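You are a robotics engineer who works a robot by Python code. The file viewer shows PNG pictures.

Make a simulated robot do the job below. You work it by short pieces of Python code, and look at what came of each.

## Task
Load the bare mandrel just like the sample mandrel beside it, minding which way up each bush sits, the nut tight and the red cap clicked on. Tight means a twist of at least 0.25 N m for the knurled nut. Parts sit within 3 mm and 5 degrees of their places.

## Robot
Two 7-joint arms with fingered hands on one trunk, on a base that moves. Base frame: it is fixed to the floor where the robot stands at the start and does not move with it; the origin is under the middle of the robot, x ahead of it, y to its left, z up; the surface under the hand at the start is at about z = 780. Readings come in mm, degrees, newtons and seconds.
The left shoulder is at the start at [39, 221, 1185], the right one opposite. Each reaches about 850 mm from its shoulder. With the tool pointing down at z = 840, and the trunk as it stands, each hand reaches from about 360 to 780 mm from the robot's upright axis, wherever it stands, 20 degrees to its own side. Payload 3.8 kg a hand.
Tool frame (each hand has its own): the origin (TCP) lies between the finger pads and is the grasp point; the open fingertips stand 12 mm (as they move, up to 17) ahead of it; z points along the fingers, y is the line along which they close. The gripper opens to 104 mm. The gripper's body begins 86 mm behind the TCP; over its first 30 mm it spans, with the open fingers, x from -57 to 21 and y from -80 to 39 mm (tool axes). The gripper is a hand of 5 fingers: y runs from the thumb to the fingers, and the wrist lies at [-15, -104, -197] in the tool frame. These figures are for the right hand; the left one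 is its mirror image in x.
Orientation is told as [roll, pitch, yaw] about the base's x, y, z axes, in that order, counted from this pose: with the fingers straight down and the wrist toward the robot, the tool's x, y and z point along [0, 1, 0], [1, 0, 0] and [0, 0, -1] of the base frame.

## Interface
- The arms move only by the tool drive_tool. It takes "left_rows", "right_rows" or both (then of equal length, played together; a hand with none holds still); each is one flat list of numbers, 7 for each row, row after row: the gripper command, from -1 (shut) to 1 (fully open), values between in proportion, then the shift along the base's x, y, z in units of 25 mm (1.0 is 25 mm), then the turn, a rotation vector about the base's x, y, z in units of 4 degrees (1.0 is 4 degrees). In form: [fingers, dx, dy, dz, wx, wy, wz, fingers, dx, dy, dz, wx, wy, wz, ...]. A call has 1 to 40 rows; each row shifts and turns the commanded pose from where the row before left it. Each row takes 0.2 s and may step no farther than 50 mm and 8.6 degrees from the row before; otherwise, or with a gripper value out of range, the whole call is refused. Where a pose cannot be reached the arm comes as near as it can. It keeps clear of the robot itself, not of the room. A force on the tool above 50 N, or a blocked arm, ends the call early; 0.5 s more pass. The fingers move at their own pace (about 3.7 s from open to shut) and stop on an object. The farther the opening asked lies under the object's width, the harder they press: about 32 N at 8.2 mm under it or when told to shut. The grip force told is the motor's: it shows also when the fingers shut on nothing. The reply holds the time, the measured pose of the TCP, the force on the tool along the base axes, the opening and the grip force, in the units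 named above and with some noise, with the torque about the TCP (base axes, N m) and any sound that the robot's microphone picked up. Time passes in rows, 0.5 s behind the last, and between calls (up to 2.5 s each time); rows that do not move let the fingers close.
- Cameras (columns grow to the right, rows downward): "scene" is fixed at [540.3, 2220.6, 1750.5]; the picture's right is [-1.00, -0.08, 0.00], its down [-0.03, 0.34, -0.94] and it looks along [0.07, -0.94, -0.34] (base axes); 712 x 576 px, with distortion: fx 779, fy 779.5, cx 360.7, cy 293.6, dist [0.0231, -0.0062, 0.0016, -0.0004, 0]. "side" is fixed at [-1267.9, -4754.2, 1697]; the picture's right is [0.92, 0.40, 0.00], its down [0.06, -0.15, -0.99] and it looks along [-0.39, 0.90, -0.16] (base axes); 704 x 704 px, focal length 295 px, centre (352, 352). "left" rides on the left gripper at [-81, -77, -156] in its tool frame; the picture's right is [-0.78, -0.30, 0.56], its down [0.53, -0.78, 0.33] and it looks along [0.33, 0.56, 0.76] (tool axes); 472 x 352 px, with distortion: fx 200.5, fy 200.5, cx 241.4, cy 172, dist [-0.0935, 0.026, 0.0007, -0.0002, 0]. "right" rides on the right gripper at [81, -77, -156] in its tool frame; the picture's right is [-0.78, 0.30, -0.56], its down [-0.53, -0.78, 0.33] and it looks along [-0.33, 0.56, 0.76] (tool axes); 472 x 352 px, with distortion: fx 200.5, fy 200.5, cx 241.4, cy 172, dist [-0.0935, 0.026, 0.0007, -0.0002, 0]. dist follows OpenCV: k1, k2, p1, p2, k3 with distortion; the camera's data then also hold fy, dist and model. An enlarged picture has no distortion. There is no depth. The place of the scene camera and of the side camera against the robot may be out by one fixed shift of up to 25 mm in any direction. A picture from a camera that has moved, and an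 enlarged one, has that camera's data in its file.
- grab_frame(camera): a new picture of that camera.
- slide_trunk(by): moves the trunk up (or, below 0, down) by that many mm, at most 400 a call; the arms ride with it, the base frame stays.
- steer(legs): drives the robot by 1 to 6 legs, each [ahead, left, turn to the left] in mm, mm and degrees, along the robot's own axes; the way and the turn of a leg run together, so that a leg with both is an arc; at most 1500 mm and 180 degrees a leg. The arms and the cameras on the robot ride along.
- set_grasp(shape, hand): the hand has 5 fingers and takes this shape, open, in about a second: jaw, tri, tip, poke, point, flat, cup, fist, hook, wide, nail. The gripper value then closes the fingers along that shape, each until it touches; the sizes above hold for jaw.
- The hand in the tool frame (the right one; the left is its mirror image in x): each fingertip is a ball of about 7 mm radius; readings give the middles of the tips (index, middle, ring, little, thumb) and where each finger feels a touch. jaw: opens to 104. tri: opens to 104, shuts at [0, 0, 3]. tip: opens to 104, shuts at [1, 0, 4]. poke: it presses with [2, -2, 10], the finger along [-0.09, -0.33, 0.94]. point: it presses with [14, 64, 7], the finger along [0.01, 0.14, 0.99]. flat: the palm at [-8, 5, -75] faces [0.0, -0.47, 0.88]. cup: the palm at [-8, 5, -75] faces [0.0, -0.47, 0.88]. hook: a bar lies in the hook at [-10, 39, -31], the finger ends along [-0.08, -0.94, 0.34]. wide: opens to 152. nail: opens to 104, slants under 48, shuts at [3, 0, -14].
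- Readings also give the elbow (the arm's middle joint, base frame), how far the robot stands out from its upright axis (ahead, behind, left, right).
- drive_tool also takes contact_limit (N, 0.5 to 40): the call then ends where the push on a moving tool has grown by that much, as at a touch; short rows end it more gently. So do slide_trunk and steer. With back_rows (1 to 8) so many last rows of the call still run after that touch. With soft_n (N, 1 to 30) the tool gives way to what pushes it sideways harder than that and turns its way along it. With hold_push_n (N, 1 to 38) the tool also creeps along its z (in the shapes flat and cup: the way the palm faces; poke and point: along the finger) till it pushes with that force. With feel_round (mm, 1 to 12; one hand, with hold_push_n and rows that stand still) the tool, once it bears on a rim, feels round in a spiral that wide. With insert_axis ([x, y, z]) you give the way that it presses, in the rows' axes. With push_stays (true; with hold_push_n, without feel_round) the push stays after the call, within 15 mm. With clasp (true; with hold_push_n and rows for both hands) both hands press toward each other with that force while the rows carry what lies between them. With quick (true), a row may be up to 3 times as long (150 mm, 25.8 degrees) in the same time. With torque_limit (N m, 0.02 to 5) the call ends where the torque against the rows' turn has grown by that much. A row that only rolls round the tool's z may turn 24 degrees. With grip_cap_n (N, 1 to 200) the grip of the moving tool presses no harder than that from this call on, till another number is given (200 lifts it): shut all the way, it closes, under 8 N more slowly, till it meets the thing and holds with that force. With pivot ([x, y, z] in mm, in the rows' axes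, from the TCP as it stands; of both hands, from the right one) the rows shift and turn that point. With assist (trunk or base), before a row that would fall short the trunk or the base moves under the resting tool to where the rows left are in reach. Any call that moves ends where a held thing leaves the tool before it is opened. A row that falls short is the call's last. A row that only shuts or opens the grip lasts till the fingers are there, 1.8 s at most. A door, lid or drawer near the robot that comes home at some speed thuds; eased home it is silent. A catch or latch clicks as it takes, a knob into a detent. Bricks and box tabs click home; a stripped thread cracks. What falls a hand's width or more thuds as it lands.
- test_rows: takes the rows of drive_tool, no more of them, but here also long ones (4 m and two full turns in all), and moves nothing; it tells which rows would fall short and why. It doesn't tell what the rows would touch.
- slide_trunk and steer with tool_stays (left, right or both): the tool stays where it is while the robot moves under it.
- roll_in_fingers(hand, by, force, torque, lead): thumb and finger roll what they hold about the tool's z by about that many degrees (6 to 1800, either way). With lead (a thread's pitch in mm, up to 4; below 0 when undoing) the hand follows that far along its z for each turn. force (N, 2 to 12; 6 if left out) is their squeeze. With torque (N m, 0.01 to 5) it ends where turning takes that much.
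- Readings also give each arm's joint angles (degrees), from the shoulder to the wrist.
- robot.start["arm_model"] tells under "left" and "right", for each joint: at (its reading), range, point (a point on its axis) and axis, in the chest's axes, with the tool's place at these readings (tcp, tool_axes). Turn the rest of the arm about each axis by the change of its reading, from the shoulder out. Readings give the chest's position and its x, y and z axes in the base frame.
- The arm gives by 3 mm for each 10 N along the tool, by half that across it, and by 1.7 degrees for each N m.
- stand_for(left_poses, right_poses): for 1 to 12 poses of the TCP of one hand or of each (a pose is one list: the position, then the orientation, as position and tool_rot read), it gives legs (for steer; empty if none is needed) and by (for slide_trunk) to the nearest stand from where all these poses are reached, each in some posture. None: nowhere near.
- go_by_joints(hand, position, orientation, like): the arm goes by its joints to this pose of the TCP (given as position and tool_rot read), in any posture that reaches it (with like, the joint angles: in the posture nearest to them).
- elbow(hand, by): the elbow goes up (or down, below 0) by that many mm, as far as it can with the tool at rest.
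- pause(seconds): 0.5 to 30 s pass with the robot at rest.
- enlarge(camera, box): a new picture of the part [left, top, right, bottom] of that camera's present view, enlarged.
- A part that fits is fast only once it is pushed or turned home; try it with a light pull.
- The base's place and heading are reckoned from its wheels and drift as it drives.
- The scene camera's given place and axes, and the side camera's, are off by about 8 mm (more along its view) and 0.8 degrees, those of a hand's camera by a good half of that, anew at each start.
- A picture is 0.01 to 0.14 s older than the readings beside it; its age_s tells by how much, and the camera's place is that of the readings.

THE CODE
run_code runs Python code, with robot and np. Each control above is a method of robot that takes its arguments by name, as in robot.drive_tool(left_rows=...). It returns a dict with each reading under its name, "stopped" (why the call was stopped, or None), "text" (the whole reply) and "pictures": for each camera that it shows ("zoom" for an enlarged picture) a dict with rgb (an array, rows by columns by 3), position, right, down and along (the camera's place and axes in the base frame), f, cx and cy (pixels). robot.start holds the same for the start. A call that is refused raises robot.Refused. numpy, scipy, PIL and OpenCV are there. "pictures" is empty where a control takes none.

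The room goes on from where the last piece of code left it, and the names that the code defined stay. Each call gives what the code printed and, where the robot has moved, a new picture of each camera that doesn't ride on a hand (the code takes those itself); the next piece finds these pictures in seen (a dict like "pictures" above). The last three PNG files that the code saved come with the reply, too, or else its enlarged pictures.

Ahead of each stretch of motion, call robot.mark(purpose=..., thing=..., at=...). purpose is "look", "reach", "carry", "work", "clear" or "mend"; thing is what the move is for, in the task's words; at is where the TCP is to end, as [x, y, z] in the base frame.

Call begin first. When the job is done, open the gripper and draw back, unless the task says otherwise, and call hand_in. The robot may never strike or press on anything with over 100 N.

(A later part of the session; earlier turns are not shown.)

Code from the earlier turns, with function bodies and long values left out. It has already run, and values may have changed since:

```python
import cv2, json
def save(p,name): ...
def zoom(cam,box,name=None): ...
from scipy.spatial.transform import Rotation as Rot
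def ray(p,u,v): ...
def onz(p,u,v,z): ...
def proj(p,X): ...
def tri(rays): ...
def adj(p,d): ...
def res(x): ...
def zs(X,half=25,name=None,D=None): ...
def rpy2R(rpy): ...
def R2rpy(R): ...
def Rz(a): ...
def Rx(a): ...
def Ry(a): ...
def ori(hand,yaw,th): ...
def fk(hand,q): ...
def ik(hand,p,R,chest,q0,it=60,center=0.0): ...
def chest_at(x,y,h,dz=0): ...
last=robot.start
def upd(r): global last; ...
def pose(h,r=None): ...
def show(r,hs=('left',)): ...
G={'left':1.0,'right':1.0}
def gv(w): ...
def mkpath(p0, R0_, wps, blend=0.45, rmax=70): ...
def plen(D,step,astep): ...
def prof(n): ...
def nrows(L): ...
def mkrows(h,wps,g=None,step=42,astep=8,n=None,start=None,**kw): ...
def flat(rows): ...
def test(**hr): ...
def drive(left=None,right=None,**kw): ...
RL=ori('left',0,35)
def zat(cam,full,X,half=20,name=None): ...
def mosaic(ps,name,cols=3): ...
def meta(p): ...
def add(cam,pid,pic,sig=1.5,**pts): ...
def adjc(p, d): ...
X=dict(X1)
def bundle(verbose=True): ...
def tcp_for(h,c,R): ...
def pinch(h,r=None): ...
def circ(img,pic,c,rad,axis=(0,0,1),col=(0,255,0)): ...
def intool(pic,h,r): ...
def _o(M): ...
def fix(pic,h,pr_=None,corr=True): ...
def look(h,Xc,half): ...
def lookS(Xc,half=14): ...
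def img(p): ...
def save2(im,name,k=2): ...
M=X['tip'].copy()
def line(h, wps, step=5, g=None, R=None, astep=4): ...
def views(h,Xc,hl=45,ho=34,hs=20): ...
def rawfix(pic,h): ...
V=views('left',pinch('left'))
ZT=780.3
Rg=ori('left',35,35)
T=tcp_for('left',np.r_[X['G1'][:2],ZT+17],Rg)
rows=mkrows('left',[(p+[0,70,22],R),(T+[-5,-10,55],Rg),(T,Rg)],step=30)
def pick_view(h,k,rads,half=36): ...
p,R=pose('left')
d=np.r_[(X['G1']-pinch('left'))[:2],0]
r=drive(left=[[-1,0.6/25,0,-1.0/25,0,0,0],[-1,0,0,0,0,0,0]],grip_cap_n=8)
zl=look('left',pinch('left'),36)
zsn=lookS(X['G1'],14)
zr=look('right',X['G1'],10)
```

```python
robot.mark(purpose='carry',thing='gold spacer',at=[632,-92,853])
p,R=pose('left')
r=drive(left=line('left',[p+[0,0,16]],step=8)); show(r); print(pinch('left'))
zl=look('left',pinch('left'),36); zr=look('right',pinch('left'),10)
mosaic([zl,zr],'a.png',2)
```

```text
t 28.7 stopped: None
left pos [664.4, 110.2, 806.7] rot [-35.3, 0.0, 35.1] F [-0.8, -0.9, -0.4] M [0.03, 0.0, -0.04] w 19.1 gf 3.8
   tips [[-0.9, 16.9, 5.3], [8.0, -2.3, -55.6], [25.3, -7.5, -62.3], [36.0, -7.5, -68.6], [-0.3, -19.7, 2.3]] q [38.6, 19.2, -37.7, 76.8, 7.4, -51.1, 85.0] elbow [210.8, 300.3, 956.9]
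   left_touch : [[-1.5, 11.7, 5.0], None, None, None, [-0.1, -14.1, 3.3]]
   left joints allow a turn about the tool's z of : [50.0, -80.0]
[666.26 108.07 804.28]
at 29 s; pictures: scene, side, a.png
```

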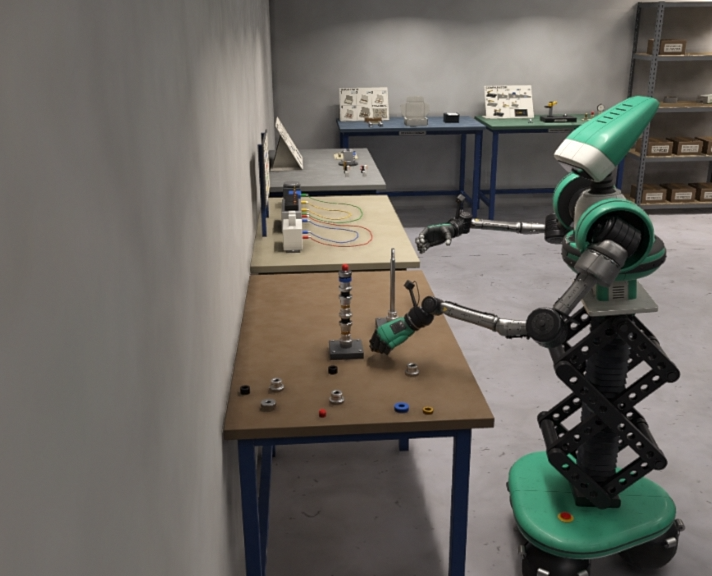

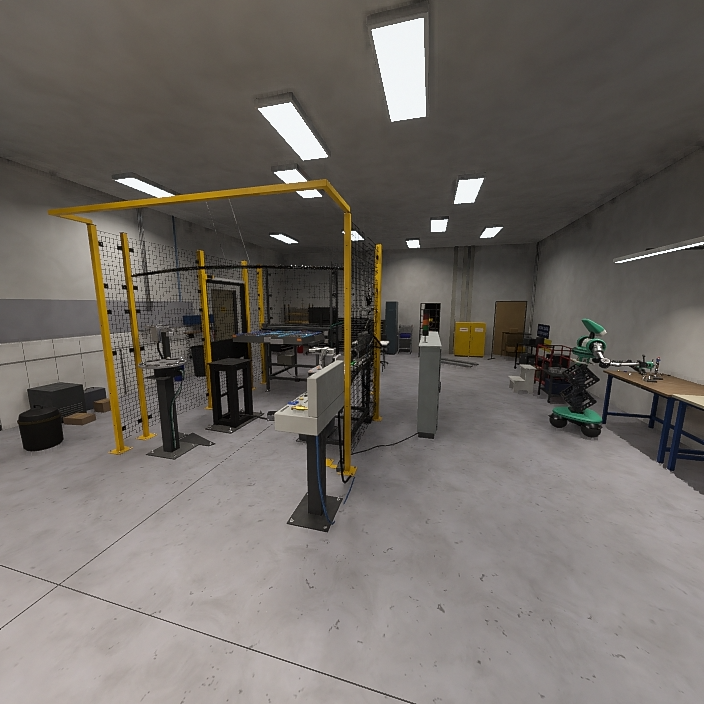

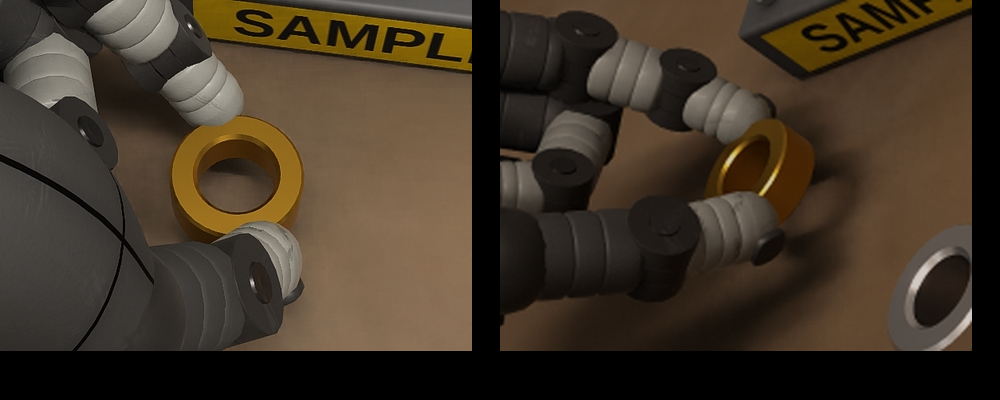

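```python
p,R=pose('left'); T=np.array([633.3,-92.5,1074]); RL1=Ry(-1.0)@RL
rows=mkrows('left',[(p+[-12,-5,100],R),(T+[-3,55,22],RL1),(T,RL1)],step=32)
r=drive(left=rows); show(r); print(T)
def hover_views(h,hl=40,ho=20,hs=14,dz=8):
    o='right' if h=='left' else 'left'
    zl=look(h,M+[0,0,dz+8],hl); zr=look(o,M+[0,0,dz],ho); zs_=lookS(M+[0,0,dz],hs)
    ims=[]
    for z in (zl,zr,zs_):
        a=img(z); circ(a,z,M,5)
        for t in np.arange(-50,45,2.5):
            u,v=proj(z,M+[0,0,t]); cv2.circle(a,(int(round(u)),int(round(v))),1,(255,0,255),-1)
        ims.append(a)
    save2(ims[0],'a.png'); save2(ims[1],'b.png'); save2(ims[2],'c.png',1)
    for z,k in ((zl,2),(zr,2),(zs_,1)):
        print('px per mm for +x,+y:',k*(proj(z,M+[1,0,dz])-proj(z,M+[0,0,dz])),k*(proj(z,M+[0,1,dz])-proj(z,M+[0,0,dz])),'+z',k*(proj(z,M+[0,0,dz+1])-proj(z,M+[0,0,dz])))
    return zl,zr,zs_
V=hover_views('left')
```

```text
t 32.2 stopped: None
left pos [635.9, -93.9, 1074.8] rot [-35.0, -0.8, -0.3] F [-0.7, 0.1, -0.7] M [0.01, 0.01, -0.04] w 20.8 gf 4.0
   tips [[-0.4, 18.2, 3.9], [8.0, -2.3, -55.6], [24.9, -6.1, -61.3], [36.0, -7.5, -68.6], [-1.2, -19.0, 3.0]] q [70.4, 5.9, -43.0, 75.6, 40.6, -71.1, 57.7] elbow [315.2, 232.3, 1081.0]
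   left_touch : [[-0.7, 12.3, 3.7], None, None, None, [-1.3, -13.6, 2.8]]
   left joints allow a turn about the tool's z of : [90.0, -70.0]
[ 633.3  -92.5 1074. ]
px per mm for +x,+y: [-2.65 -7.6 ] [-8.15  2.43] +z [ 0.04 -3.57]
px per mm for +x,+y: [ 4.19 -6.42] [-4.24  2.86] +z [-7.32 -5.75]
px per mm for +x,+y: [-5.04 -0.09] [-0.22  1.43] +z [ 0.04 -4.84]
at 32 s; pictures: scene, side, a.png, b.png, c.png
```

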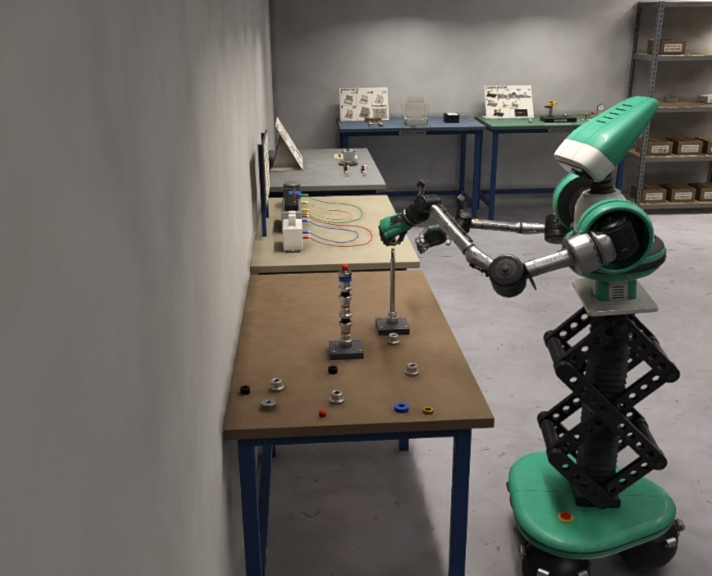

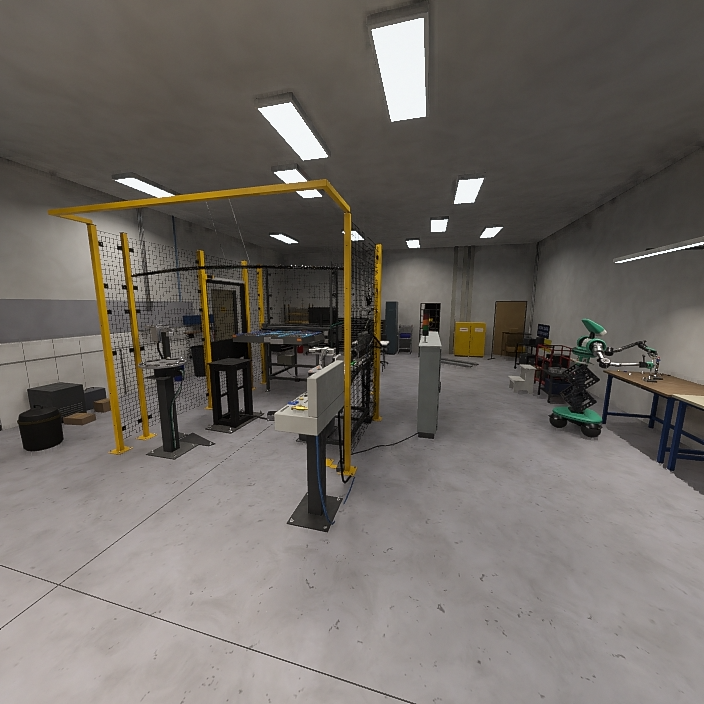

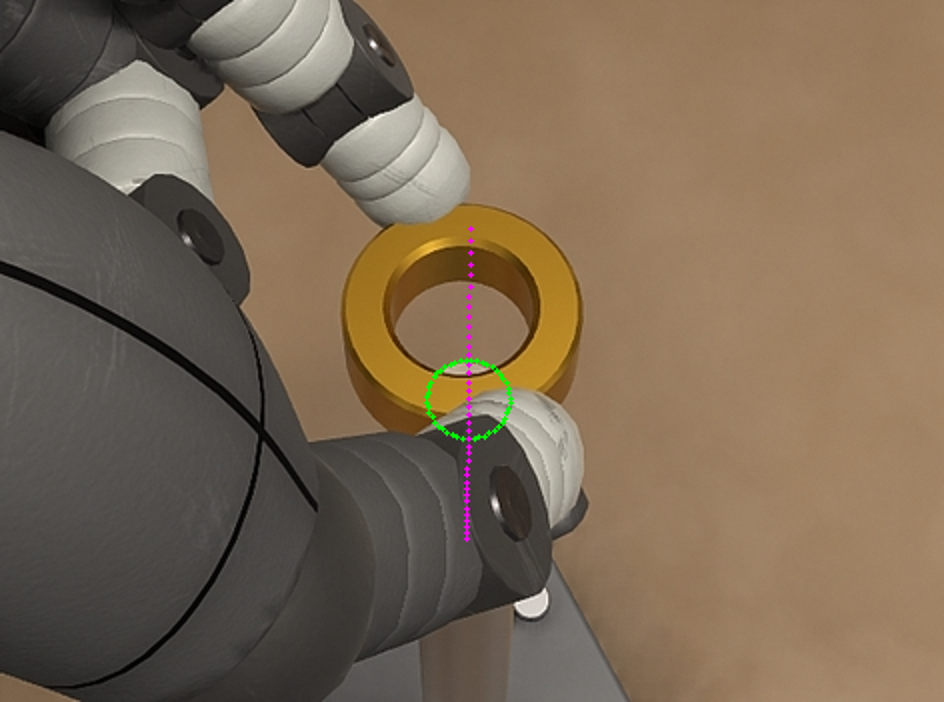

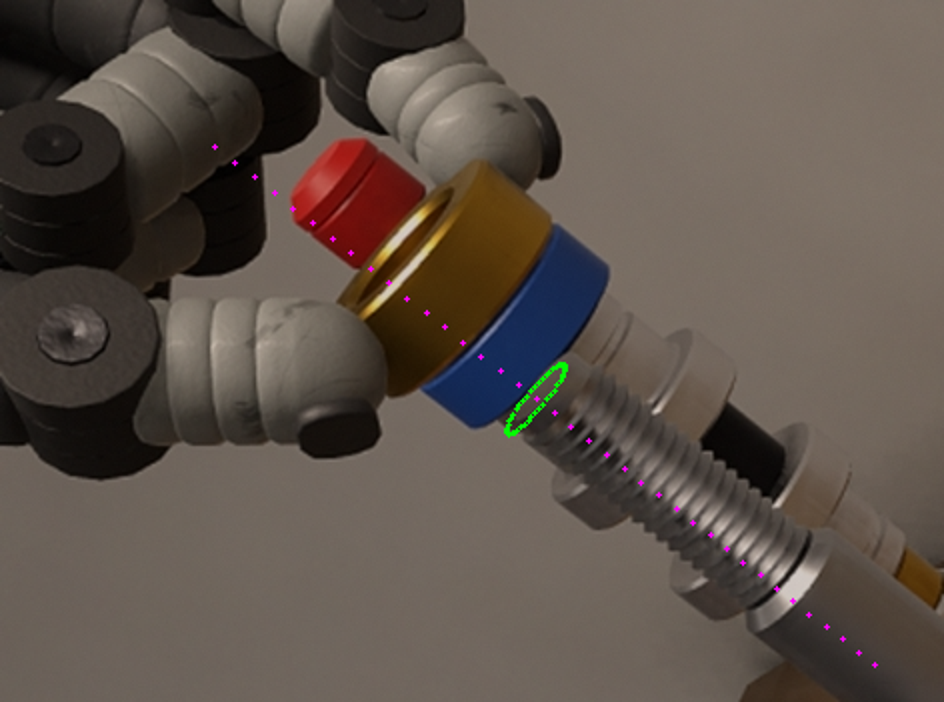

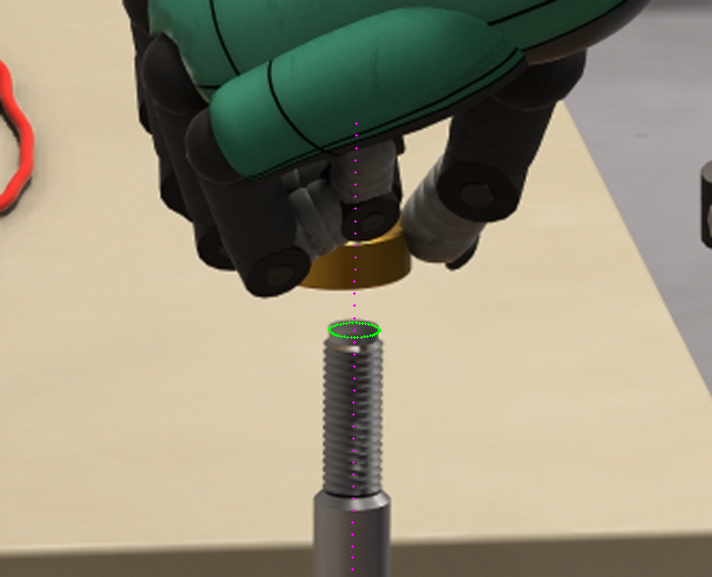

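```python
p,R=pose('left'); a=p+[-2.9,0.3,-8]
r=drive(left=line('left',[a,a+[0,0,-56]],R=Ry(-3.2)@R,astep=2),contact_limit=3.5); show(r)
V=views('left',pinch('left'))
```

```text
t 35.4 stopped: stopped in row 13 (left hand): the force on the tool changed by as much as was asked; the commanded pose now lies on the row's line, as far along as the tool got
left pos [632.1, -93.6, 1023.9] rot [-34.6, -4.2, -0.2] F [2.6, -0.8, -0.1] M [0.01, -0.03, 0.03] w 20.2 gf 5.9
   tips [[-0.4, 18.2, 3.9], [8.2, -3.3, -57.9], [24.4, -5.7, -65.5], [37.0, -5.3, -70.1], [-1.2, -19.0, 3.0]] q [63.2, 8.3, -45.1, 80.1, 35.3, -64.7, 58.3] elbow [297.9, 241.0, 1041.1]
   left_touch : [[-0.3, 12.9, 4.3], None, None, None, [-1.1, -12.8, 2.6]]
   left joints allow a turn about the tool's z of : [90.0, -80.0]
   stopped in row 13 (left hand) : the force on the tool changed by as much as was asked; the commanded pose now lies on the row's line, as far along as the tool got
at 35 s; pictures: scene, side, v.png
```

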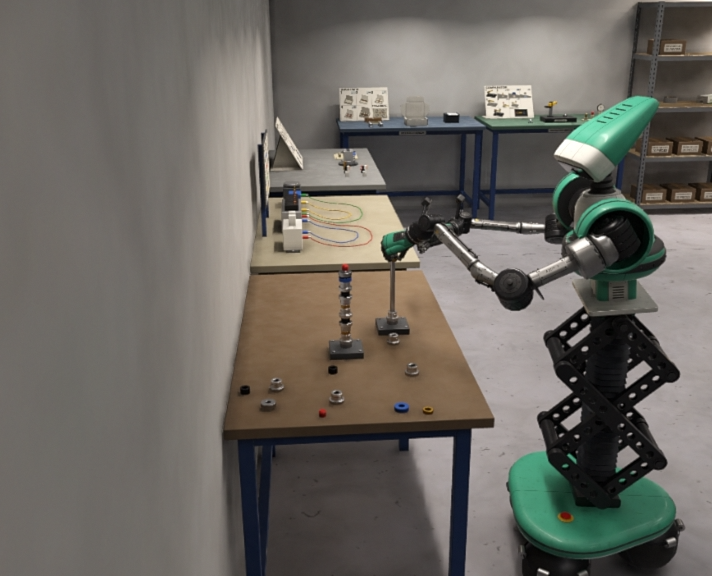

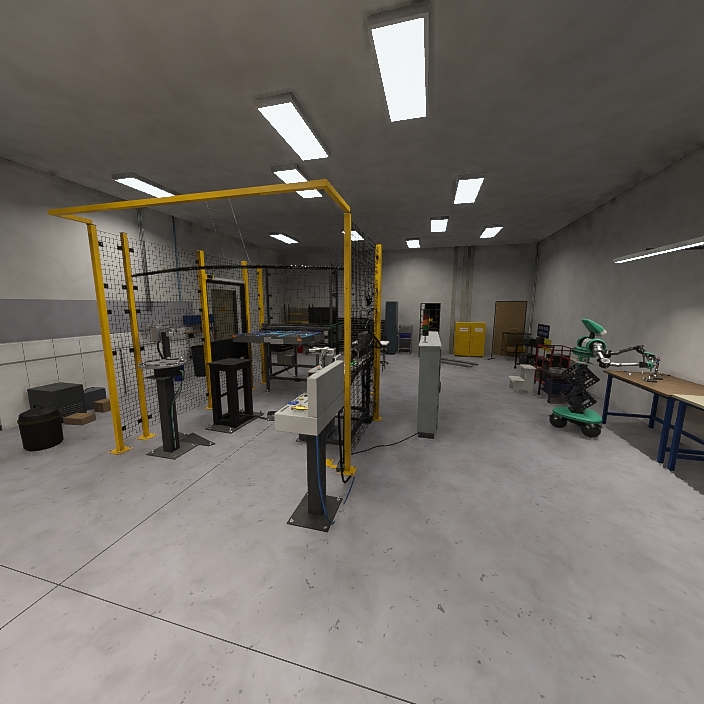

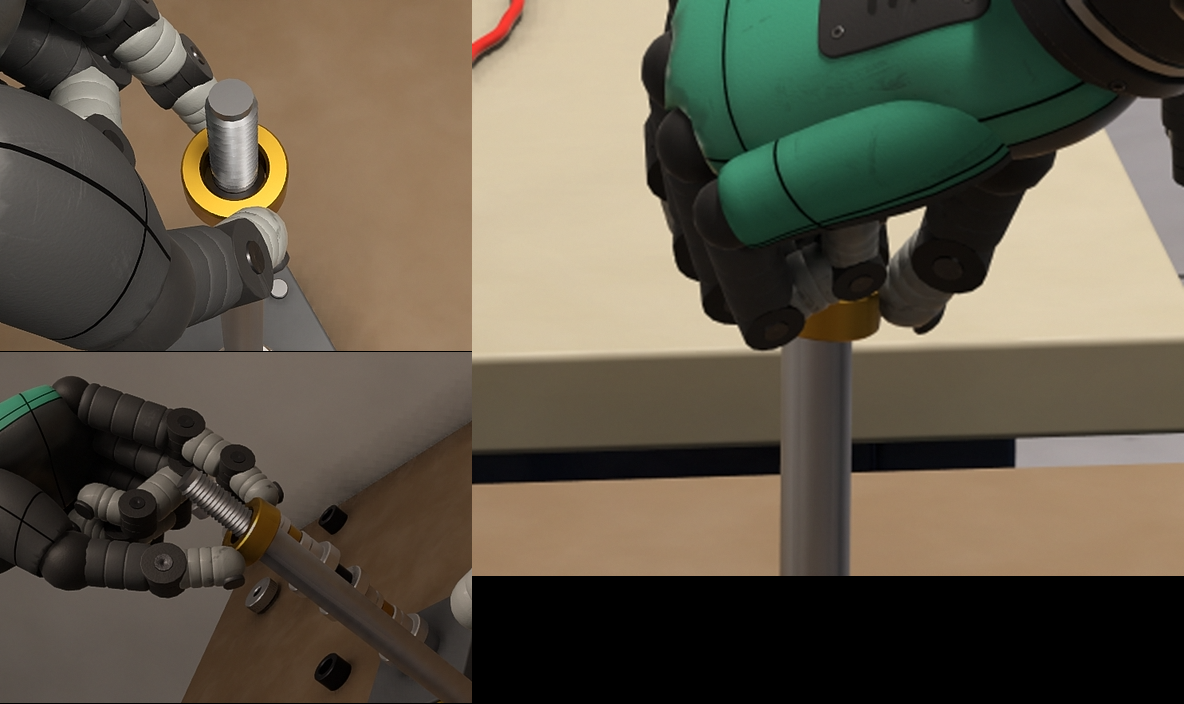

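```python
p,R=pose('left'); a=p+[1.2,0,-6]
rows=np.vstack([line('left',[a],step=3.1),mkrows('left',[(np.r_[a[0]+0.3,a[1]+0.4,854.0],R)],step=16,start=(a,R))])
r=drive(left=rows); show(r)
V=views('left',pinch('left'))
```

```text
t 38.7 stopped: None
left pos [634.4, -93.8, 855.9] rot [-34.7, -4.2, -0.2] F [-0.8, 0.2, 1.0] M [-0.01, 0.03, 0.03] w 21.9 gf 3.7
   tips [[1.1, 16.9, 4.7], [8.3, -2.6, -54.5], [25.5, -4.6, -62.3], [36.8, -6.9, -68.1], [-0.8, -19.7, 2.8]] q [51.1, 7.3, -50.1, 68.2, 30.1, -43.8, 54.7] elbow [260.2, 239.2, 989.2]
   left_touch : [[0.4, 12.6, 3.5], None, None, None, [-1.4, -13.6, 3.0]]
   left joints allow a turn about the tool's z of : [20.0, -70.0]
at 39 s; pictures: scene, side, v.png
```

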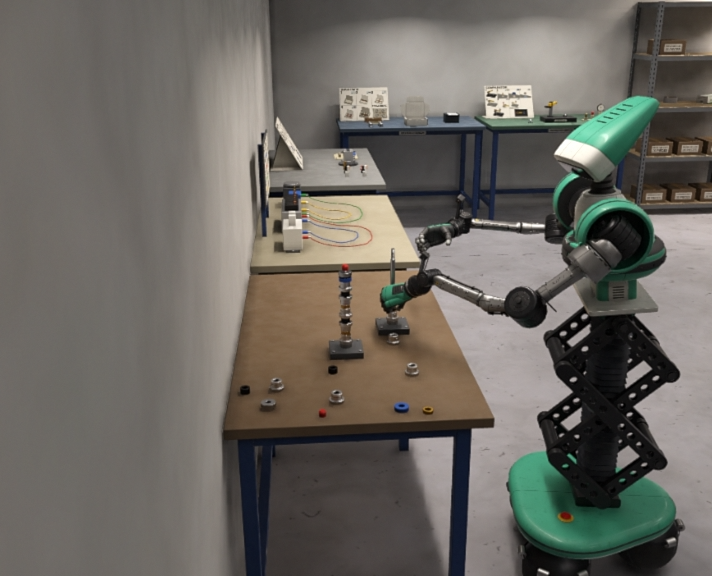

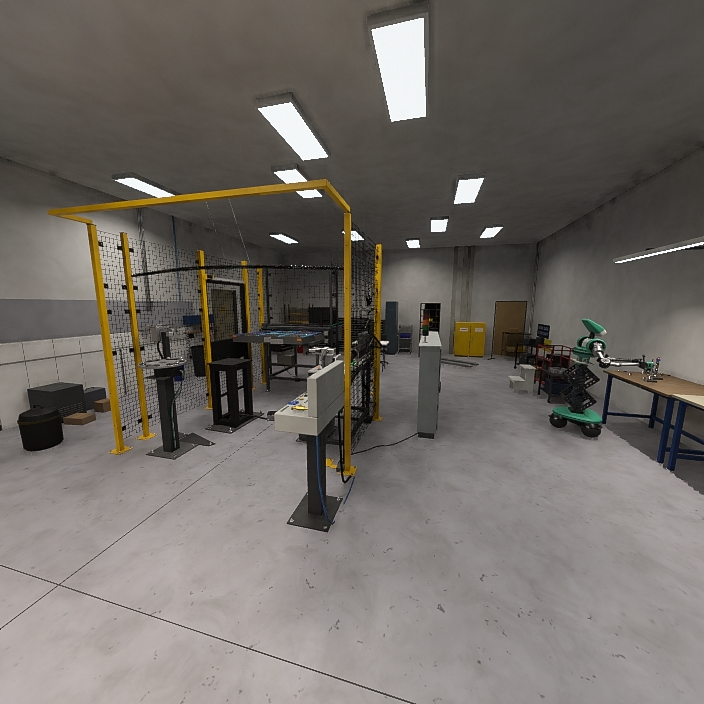

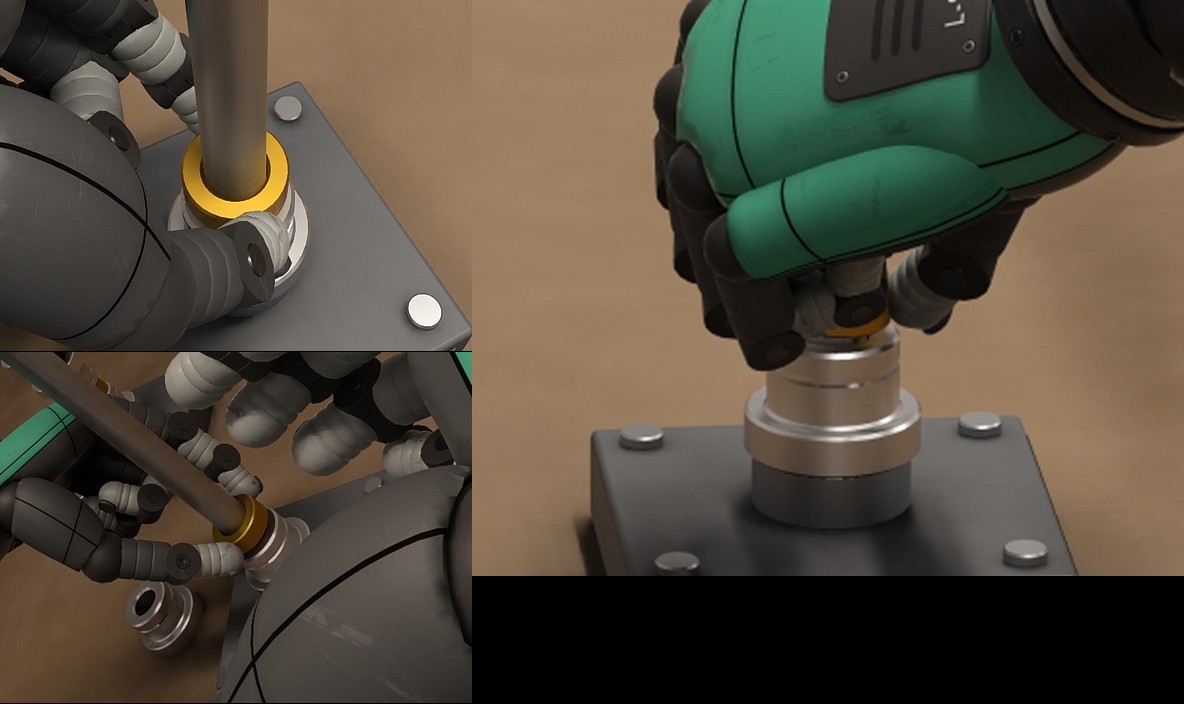

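```python
def chest(): return np.array(last['chest position']),np.array(last['chest axes']).T
def upv(h,th): return np.array([(-1 if h=='left' else 1)*np.sin(np.radians(th)),0,-np.cos(np.radians(th))])
def handover(c,thR,yaw,thA,cross,pitch=0):
    W=Rz(yaw)@Ry(pitch)
    RR_=W@ori('right',0,thR); a=-(RR_@upv('right',35))      # a: flange -> neck
    RL_=Rot.from_rotvec(a*np.radians(cross)).as_matrix()@W@ori('left',0,215+thA-thR)
    assert np.allclose(RL_@upv('left',thA),a,atol=1e-6)
    return (tcp_for('left',np.array(c)+a*15.5,RL_),RL_),(tcp_for('right',c,RR_),RR_),a
def track(h,wps,q,ch,start=None):
    p,R=start or pose(h); D=mkpath(p,R,wps,blend=0.01)[::5]+[wps[-1]]; worst=0
    for p,R in D:
        q,e,pts,mg=ik(h,p,R,ch,q,it=12,center=4); worst=max(worst,e)
    return q,worst,pts,mg
ch=chest()
for thA in (0,-25):
    Rp=ori('left',0,thA); Tp=tcp_for('left',X['B2']-[0,0,7],Rp)
    qp,e,pts,mg=track('left',[(Tp,Rp)],last['left_joint angles'],ch); print('pick',thA,qp.round(),round(e,1),pts[3].round())
    for thR in (80,95):
        for cross in (-50,50):
            L,Rr,a=handover([500,-30,1150],thR,0,thA,cross)
            q,e,pts,mg=track('left',[L],qp,ch,start=(Tp,Rp)); print('  L',thR,cross,q.round(),round(e,1),'elb',pts[3].round(),'wr',pts[5].round(),'turn',round(np.degrees(Rot.from_matrix(L[1]@Rp.T).magnitude())))
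        q,e,pts,mg=track('right',[Rr],last['right_joint angles'],ch); print('  R',thR,q.round(),round(e,1),'elb',pts[3].round(),'wr',pts[5].round())
```

```text
pick 0 [ 43.  48. -51.  96.  32. -60.  44.] 0.0 [ 183.  422. 1026.]
  L 80 -50 [ 42.  20. -60.  83.  50.  66.  69.] 0.0 elb [219. 297. 966.] wr [445.  59. 933.] turn 139
  L 80 50 [ 23.  22. -23. 109. 107. -35.  86.] 0.0 elb [149. 318. 930.] wr [ 420.  172. 1046.] turn 139
  R 80 [  44.   53.  -33.  121. -104.   31. -102.] 0.1 elb [ 175. -444. 1050.] wr [ 395. -231. 1169.]
  L 95 -50 [ 50.  33. -67.  92.  54.  57.  65.] 0.0 elb [ 228.  356. 1005.] wr [445. 112. 963.] turn 126
  L 95 50 [ 31.  30. -25. 113.  92. -41. 105.] 0.0 elb [173. 358. 962.] wr [ 420.  192. 1102.] turn 126
  R 95 [  31.   46.  -27.  120.  -95.   21. -112.] 0.1 elb [ 154. -423. 1006.] wr [ 395. -229. 1117.]
pick -25 [ 51.  39. -64.  94.  13. -79.  45.] 0.0 [ 221.  383. 1022.]
  L 80 -50 [ 10.   2. -23. 107.  -2.  23.  85.] 0.0 elb [ 89. 220. 895.] wr [379.  90. 981.] turn 139
  L 80 50 [ 36.  19. -19.  97. 106. -62.  76.] 0.0 elb [205. 308. 959.] wr [ 487.  203. 1094.] turn 139
  R 80 [  44.   53.  -33.  121. -104.   31. -102.] 0.1 elb [ 175. -444. 1050.] wr [ 395. -231. 1169.]
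  L 95 -50 [ 16.  17. -27. 114.   5.  12.  80.] 0.0 elb [114. 294. 911.] wr [ 379.  129. 1018.] turn 126
  L 95 50 [ 44.  24. -22.  99.  97. -69.  88.] 0.0 elb [230. 331. 990.] wr [ 487.  210. 1157.] turn 126
  R 95 [  31.   46.  -27.  120.  -95.   21. -112.] 0.1 elb [ 154. -423. 1006.] wr [ 395. -229. 1117.]
at 39 s; pictures: none, as the robot has not moved
```

```python
def extra(r): return [(k,r[k]) for k in r if k not in robot.start and 'joints allow' not in k]
r=drive(left=[[-1,0,0,-3.5/25,0,0,0],[gv(44),0,0,0,0,0,0]]); print(r['left_gripper_width'],extra(r))
p,R=pose('left')
Rp=ori('left',0,0); T=tcp_for('left',X['B2']-[0,0,6.5],Rp)
robot.mark(purpose='reach',thing='second bush',at=T.tolist())
rows=mkrows('left',[(p+[0,70,15],R),(T+[5,-25,70],Rp),(T+[0,0,14],Rp)],step=36,g=gv(50))
tx=test(left=rows); print(tx); assert tx.startswith('every')
r=drive(left=rows); show(r); print(T)
z=pick_view('left','B2',(9,14))
save(lookS(np.r_[M[:2],840],20),'b.png')
```

```text
43.4 []
every row is in reach
left fingertips at the last pose, as now bent (base frame): [[590.0, 231.0, 813.0], [557.0, 240.0, 864.0], [555.0, 256.0, 874.0], [554.0, 268.0, 880.0], [531.0, 231.0, 814.0]]
t 43.6 stopped: None
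left pos [560.4, 231.1, 818.2] rot [-0.3, 0.2, -0.2] F [-0.4, -0.1, -0.7] M [0.01, 0.01, 0.0] w 48.9 gf 0.1
   tips [[-0.6, 32.0, 4.4], [8.2, -4.1, -46.6], [25.1, -7.0, -55.6], [37.1, -9.4, -61.4], [-0.6, -33.0, 3.1]] q [42.0, 48.5, -48.7, 98.1, 33.7, -61.7, 42.6] elbow [179.1, 423.9, 1029.0]
   left joints allow a turn about the tool's z of : [120.0, -140.0]
[564.06 229.8  804.64]
pred px*2 [468.25 347.96]
at 44 s; pictures: scene, side, a.png, b.png
```

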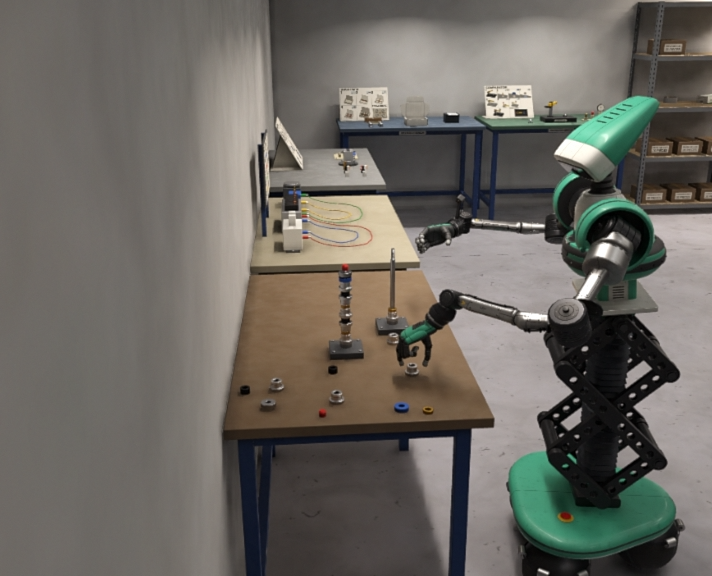

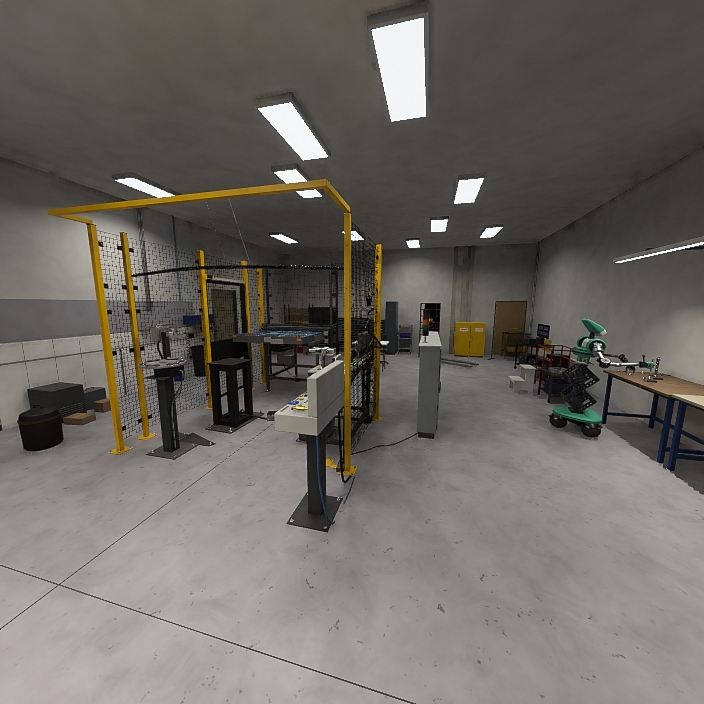

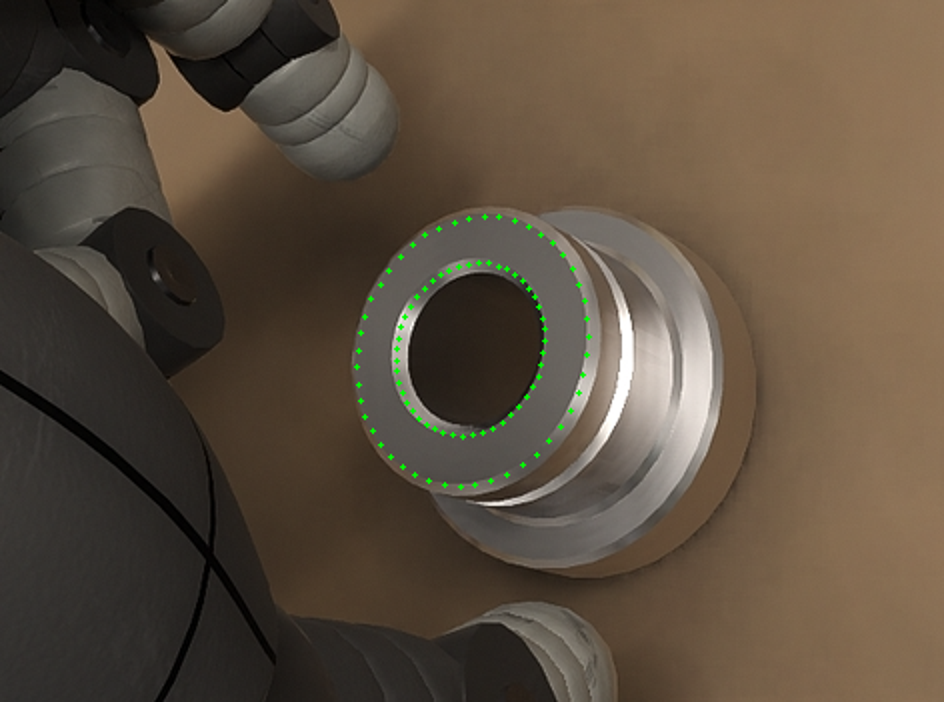

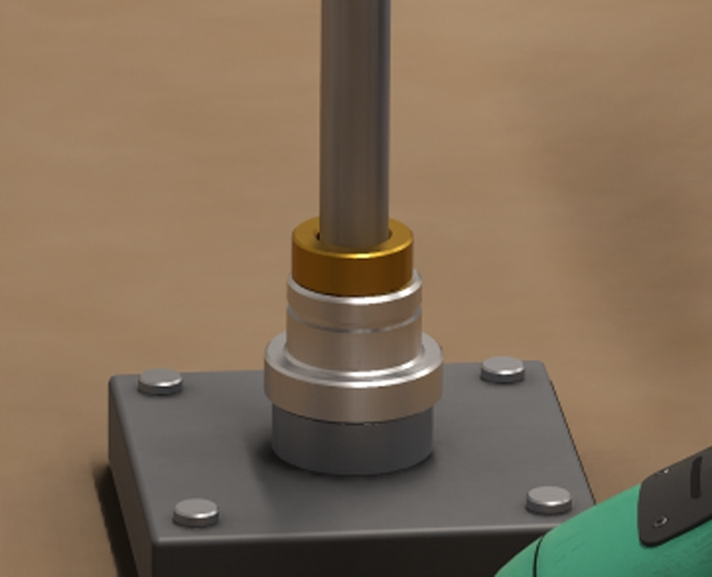

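```python
p,R=pose('left')
rows=np.vstack([line('left',[T+[0,0,5],T],step=5,g=gv(42)),[[-1,0,0,0,0,0,0]]])
r=drive(left=rows,grip_cap_n=15); show(r); print(pinch('left')-X['B2'])
zpick=pinch('left')[2]-ZT; print('pinch above flange face',zpick)
z=pick_view('left','B2',(9,14))
HC=np.array([500,-40,1140.])
L,Rr,ax=handover(HC,90,0,0,50)
p,R=pose('left')
wl=[(p+[0,0,70],R),L]; wr=[(Rr[0]-ax*35,Rr[1])]
rl=mkrows('left',wl,step=36,astep=7.5); rr=mkrows('right',wr,n=len(rl),g=gv(62))
print(len(rl),test(left=rl,right=rr),ax)
```

```text
t 46.3 stopped: None
left pos [564.2, 230.7, 803.2] rot [-0.3, 0.1, -0.2] F [-0.2, 0.2, 0.5] M [0.0, 0.0, -0.03] w 25.7 gf 10.6
   tips [[-0.6, 18.3, 4.9], [9.1, -3.5, -51.3], [25.0, -7.5, -60.0], [35.6, -8.0, -66.3], [-0.4, -19.7, 4.0]] q [41.6, 47.0, -49.2, 95.9, 32.4, -60.1, 42.5] elbow [179.0, 417.7, 1020.9]
   left_touch : [[-2.1, 14.7, 3.6], None, None, None, [-1.5, -14.9, 3.4]]
   left joints allow a turn about the tool's z of : [110.0, -130.0]
[ 0.14  0.88 -7.93]
pinch above flange face 19.304243592707508
pred px*2 [469.99 342.93]
22 every row is in reach
left fingertips at the last pose, as now bent (base frame): [[511.0, -37.0, 1120.0], [489.0, 15.0, 1097.0], [475.0, 17.0, 1086.0], [466.0, 19.0, 1077.0], [486.0, -19.0, 1143.0]]
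right fingertips at the last pose, as now bent (base frame): [[540.0, -67.0, 1166.0], [540.0, -67.0, 1149.0], [541.0, -71.0, 1133.0], [543.0, -84.0, 1118.0], [455.0, -68.0, 1160.0]] [-0.    0.82 -0.57]
at 46 s; pictures: scene, side, a.png
```

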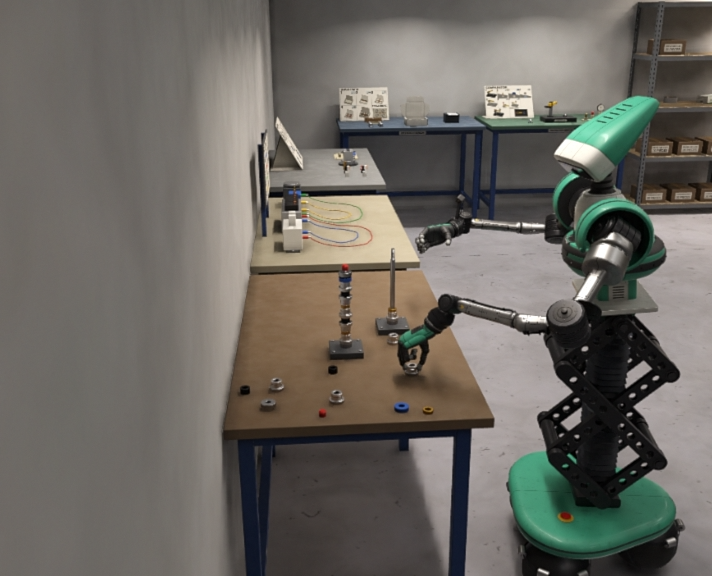

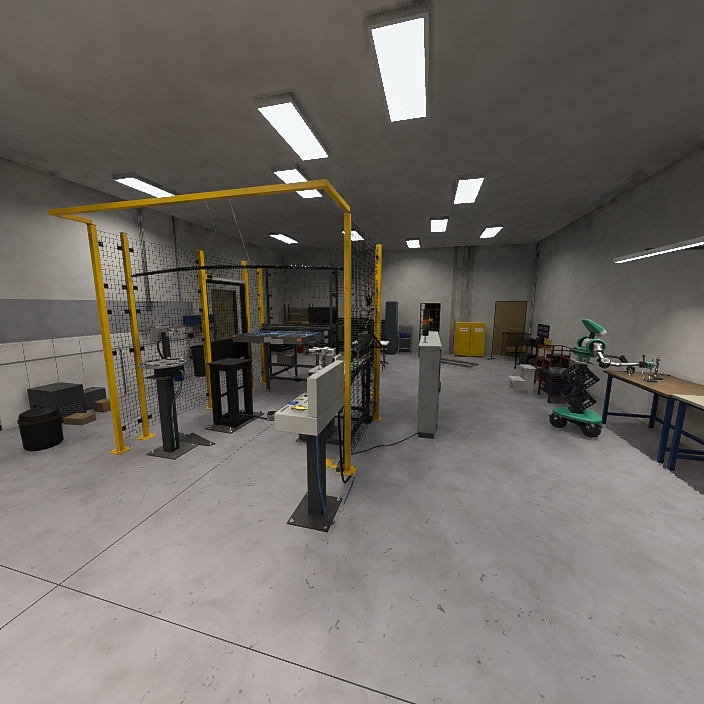

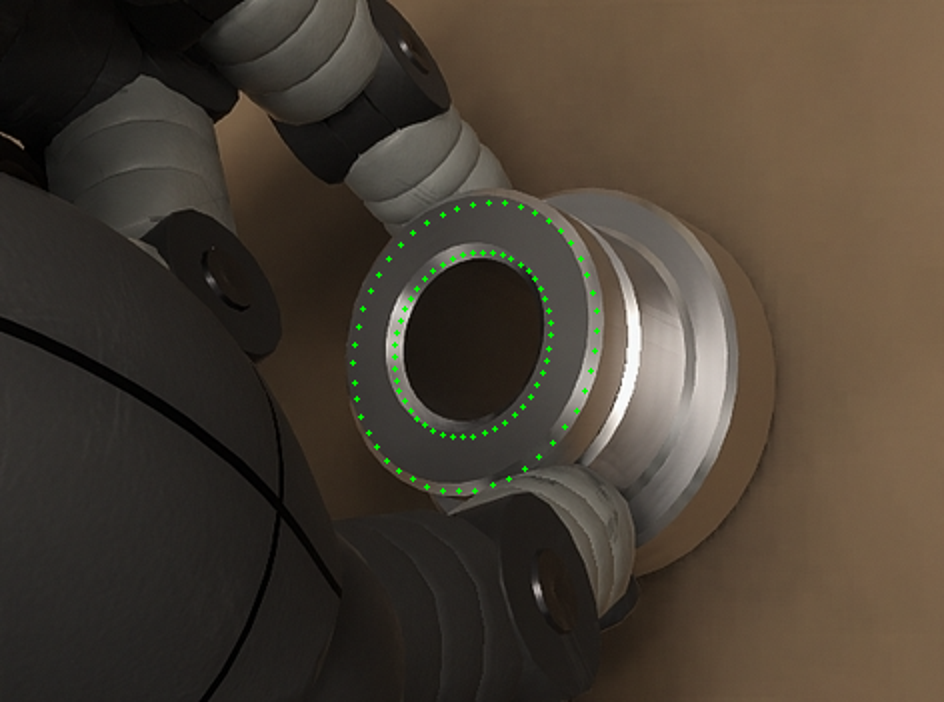

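```python
robot.mark(purpose='carry',thing='second bush, turned flange up by handing it to the right hand',at=L[0].tolist())
r=upd(robot.set_grasp(shape='tip',hand='right')); G['right']=1.0
r=drive(left=rl,right=rr); show(r,('left','right')); print(L[0],wr[0][0])
def draw_bush(a,z,f0,ax_,col=(0,255,0)):
    # f0: centre of the flange face, ax_: flange -> neck
    for s,rd in((0,9.2),(0.8,20),(9.2,20),(26.5,15),(27.3,9.2)): circ(a,z,f0+ax_*s,rd,ax_,col)
def ho_views(f0,ax_):
    zl=look('left',f0+ax_*13,38); zr=look('right',f0+ax_*10,38)
    for z,n in((zl,'a.png'),(zr,'b.png')):
        a=img(z); draw_bush(a,z,f0,ax_); save2(a,n); print(n,'face',proj(z,f0)*2+.5,'neck end',proj(z,f0+27.3*ax_)*2+.5)
    return zl,zr
p,R=pose('left'); axl=R@upv('left',0); f0=pinch('left')-axl*19.5
V=ho_views(f0,axl)
```

```text
t 52.3 stopped: None
left pos [498.8, -24.9, 1129.2] rot [-137.5, 39.1, -34.5] F [0.0, 1.4, -1.3] M [0.01, 0.02, 0.01] w 26.4 gf 15.5
   tips [[-0.6, 18.7, 3.5], [8.6, -2.4, -58.4], [24.4, -4.2, -66.1], [37.0, -4.8, -71.5], [-1.1, -19.8, 3.6]] q [25.7, 21.8, -21.6, 111.6, 91.4, -42.2, 99.0] elbow [159.0, 318.2, 935.3]
right pos [498.4, -72.7, 1161.3] rot [90.1, 0.0, 0.0] F [-0.3, -0.3, 0.0] M [0.0, 0.0, -0.02] w 62.8 gf 0.0
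   tips [[-0.4, 38.1, 3.8], [-9.8, -3.0, -46.7], [-25.2, -7.5, -56.5], [-36.2, -8.3, -60.4], [-0.3, -39.2, 3.1]] q [32.6, 55.3, -23.8, 120.8, -84.2, 23.7, -117.7] elbow [143.4, -454.4, 1037.8]
   left_touch : [[-1.7, 14.8, 3.8], None, None, None, [-2.4, -15.2, 2.6]]
   left joints allow a turn about the tool's z of : [60.0, -130.0]
   right joints allow a turn about the tool's z of : [360.0, -30.0]
[ 499.12  -24.55 1128.76] [ 499.7   -72.27 1159.18]
a.png face [532.38 366.72] neck end [398.23 317.63]
b.png face [473.55 316.04] neck end [475.44 389.23]
at 52 s; pictures: scene, side, a.png, b.png
```

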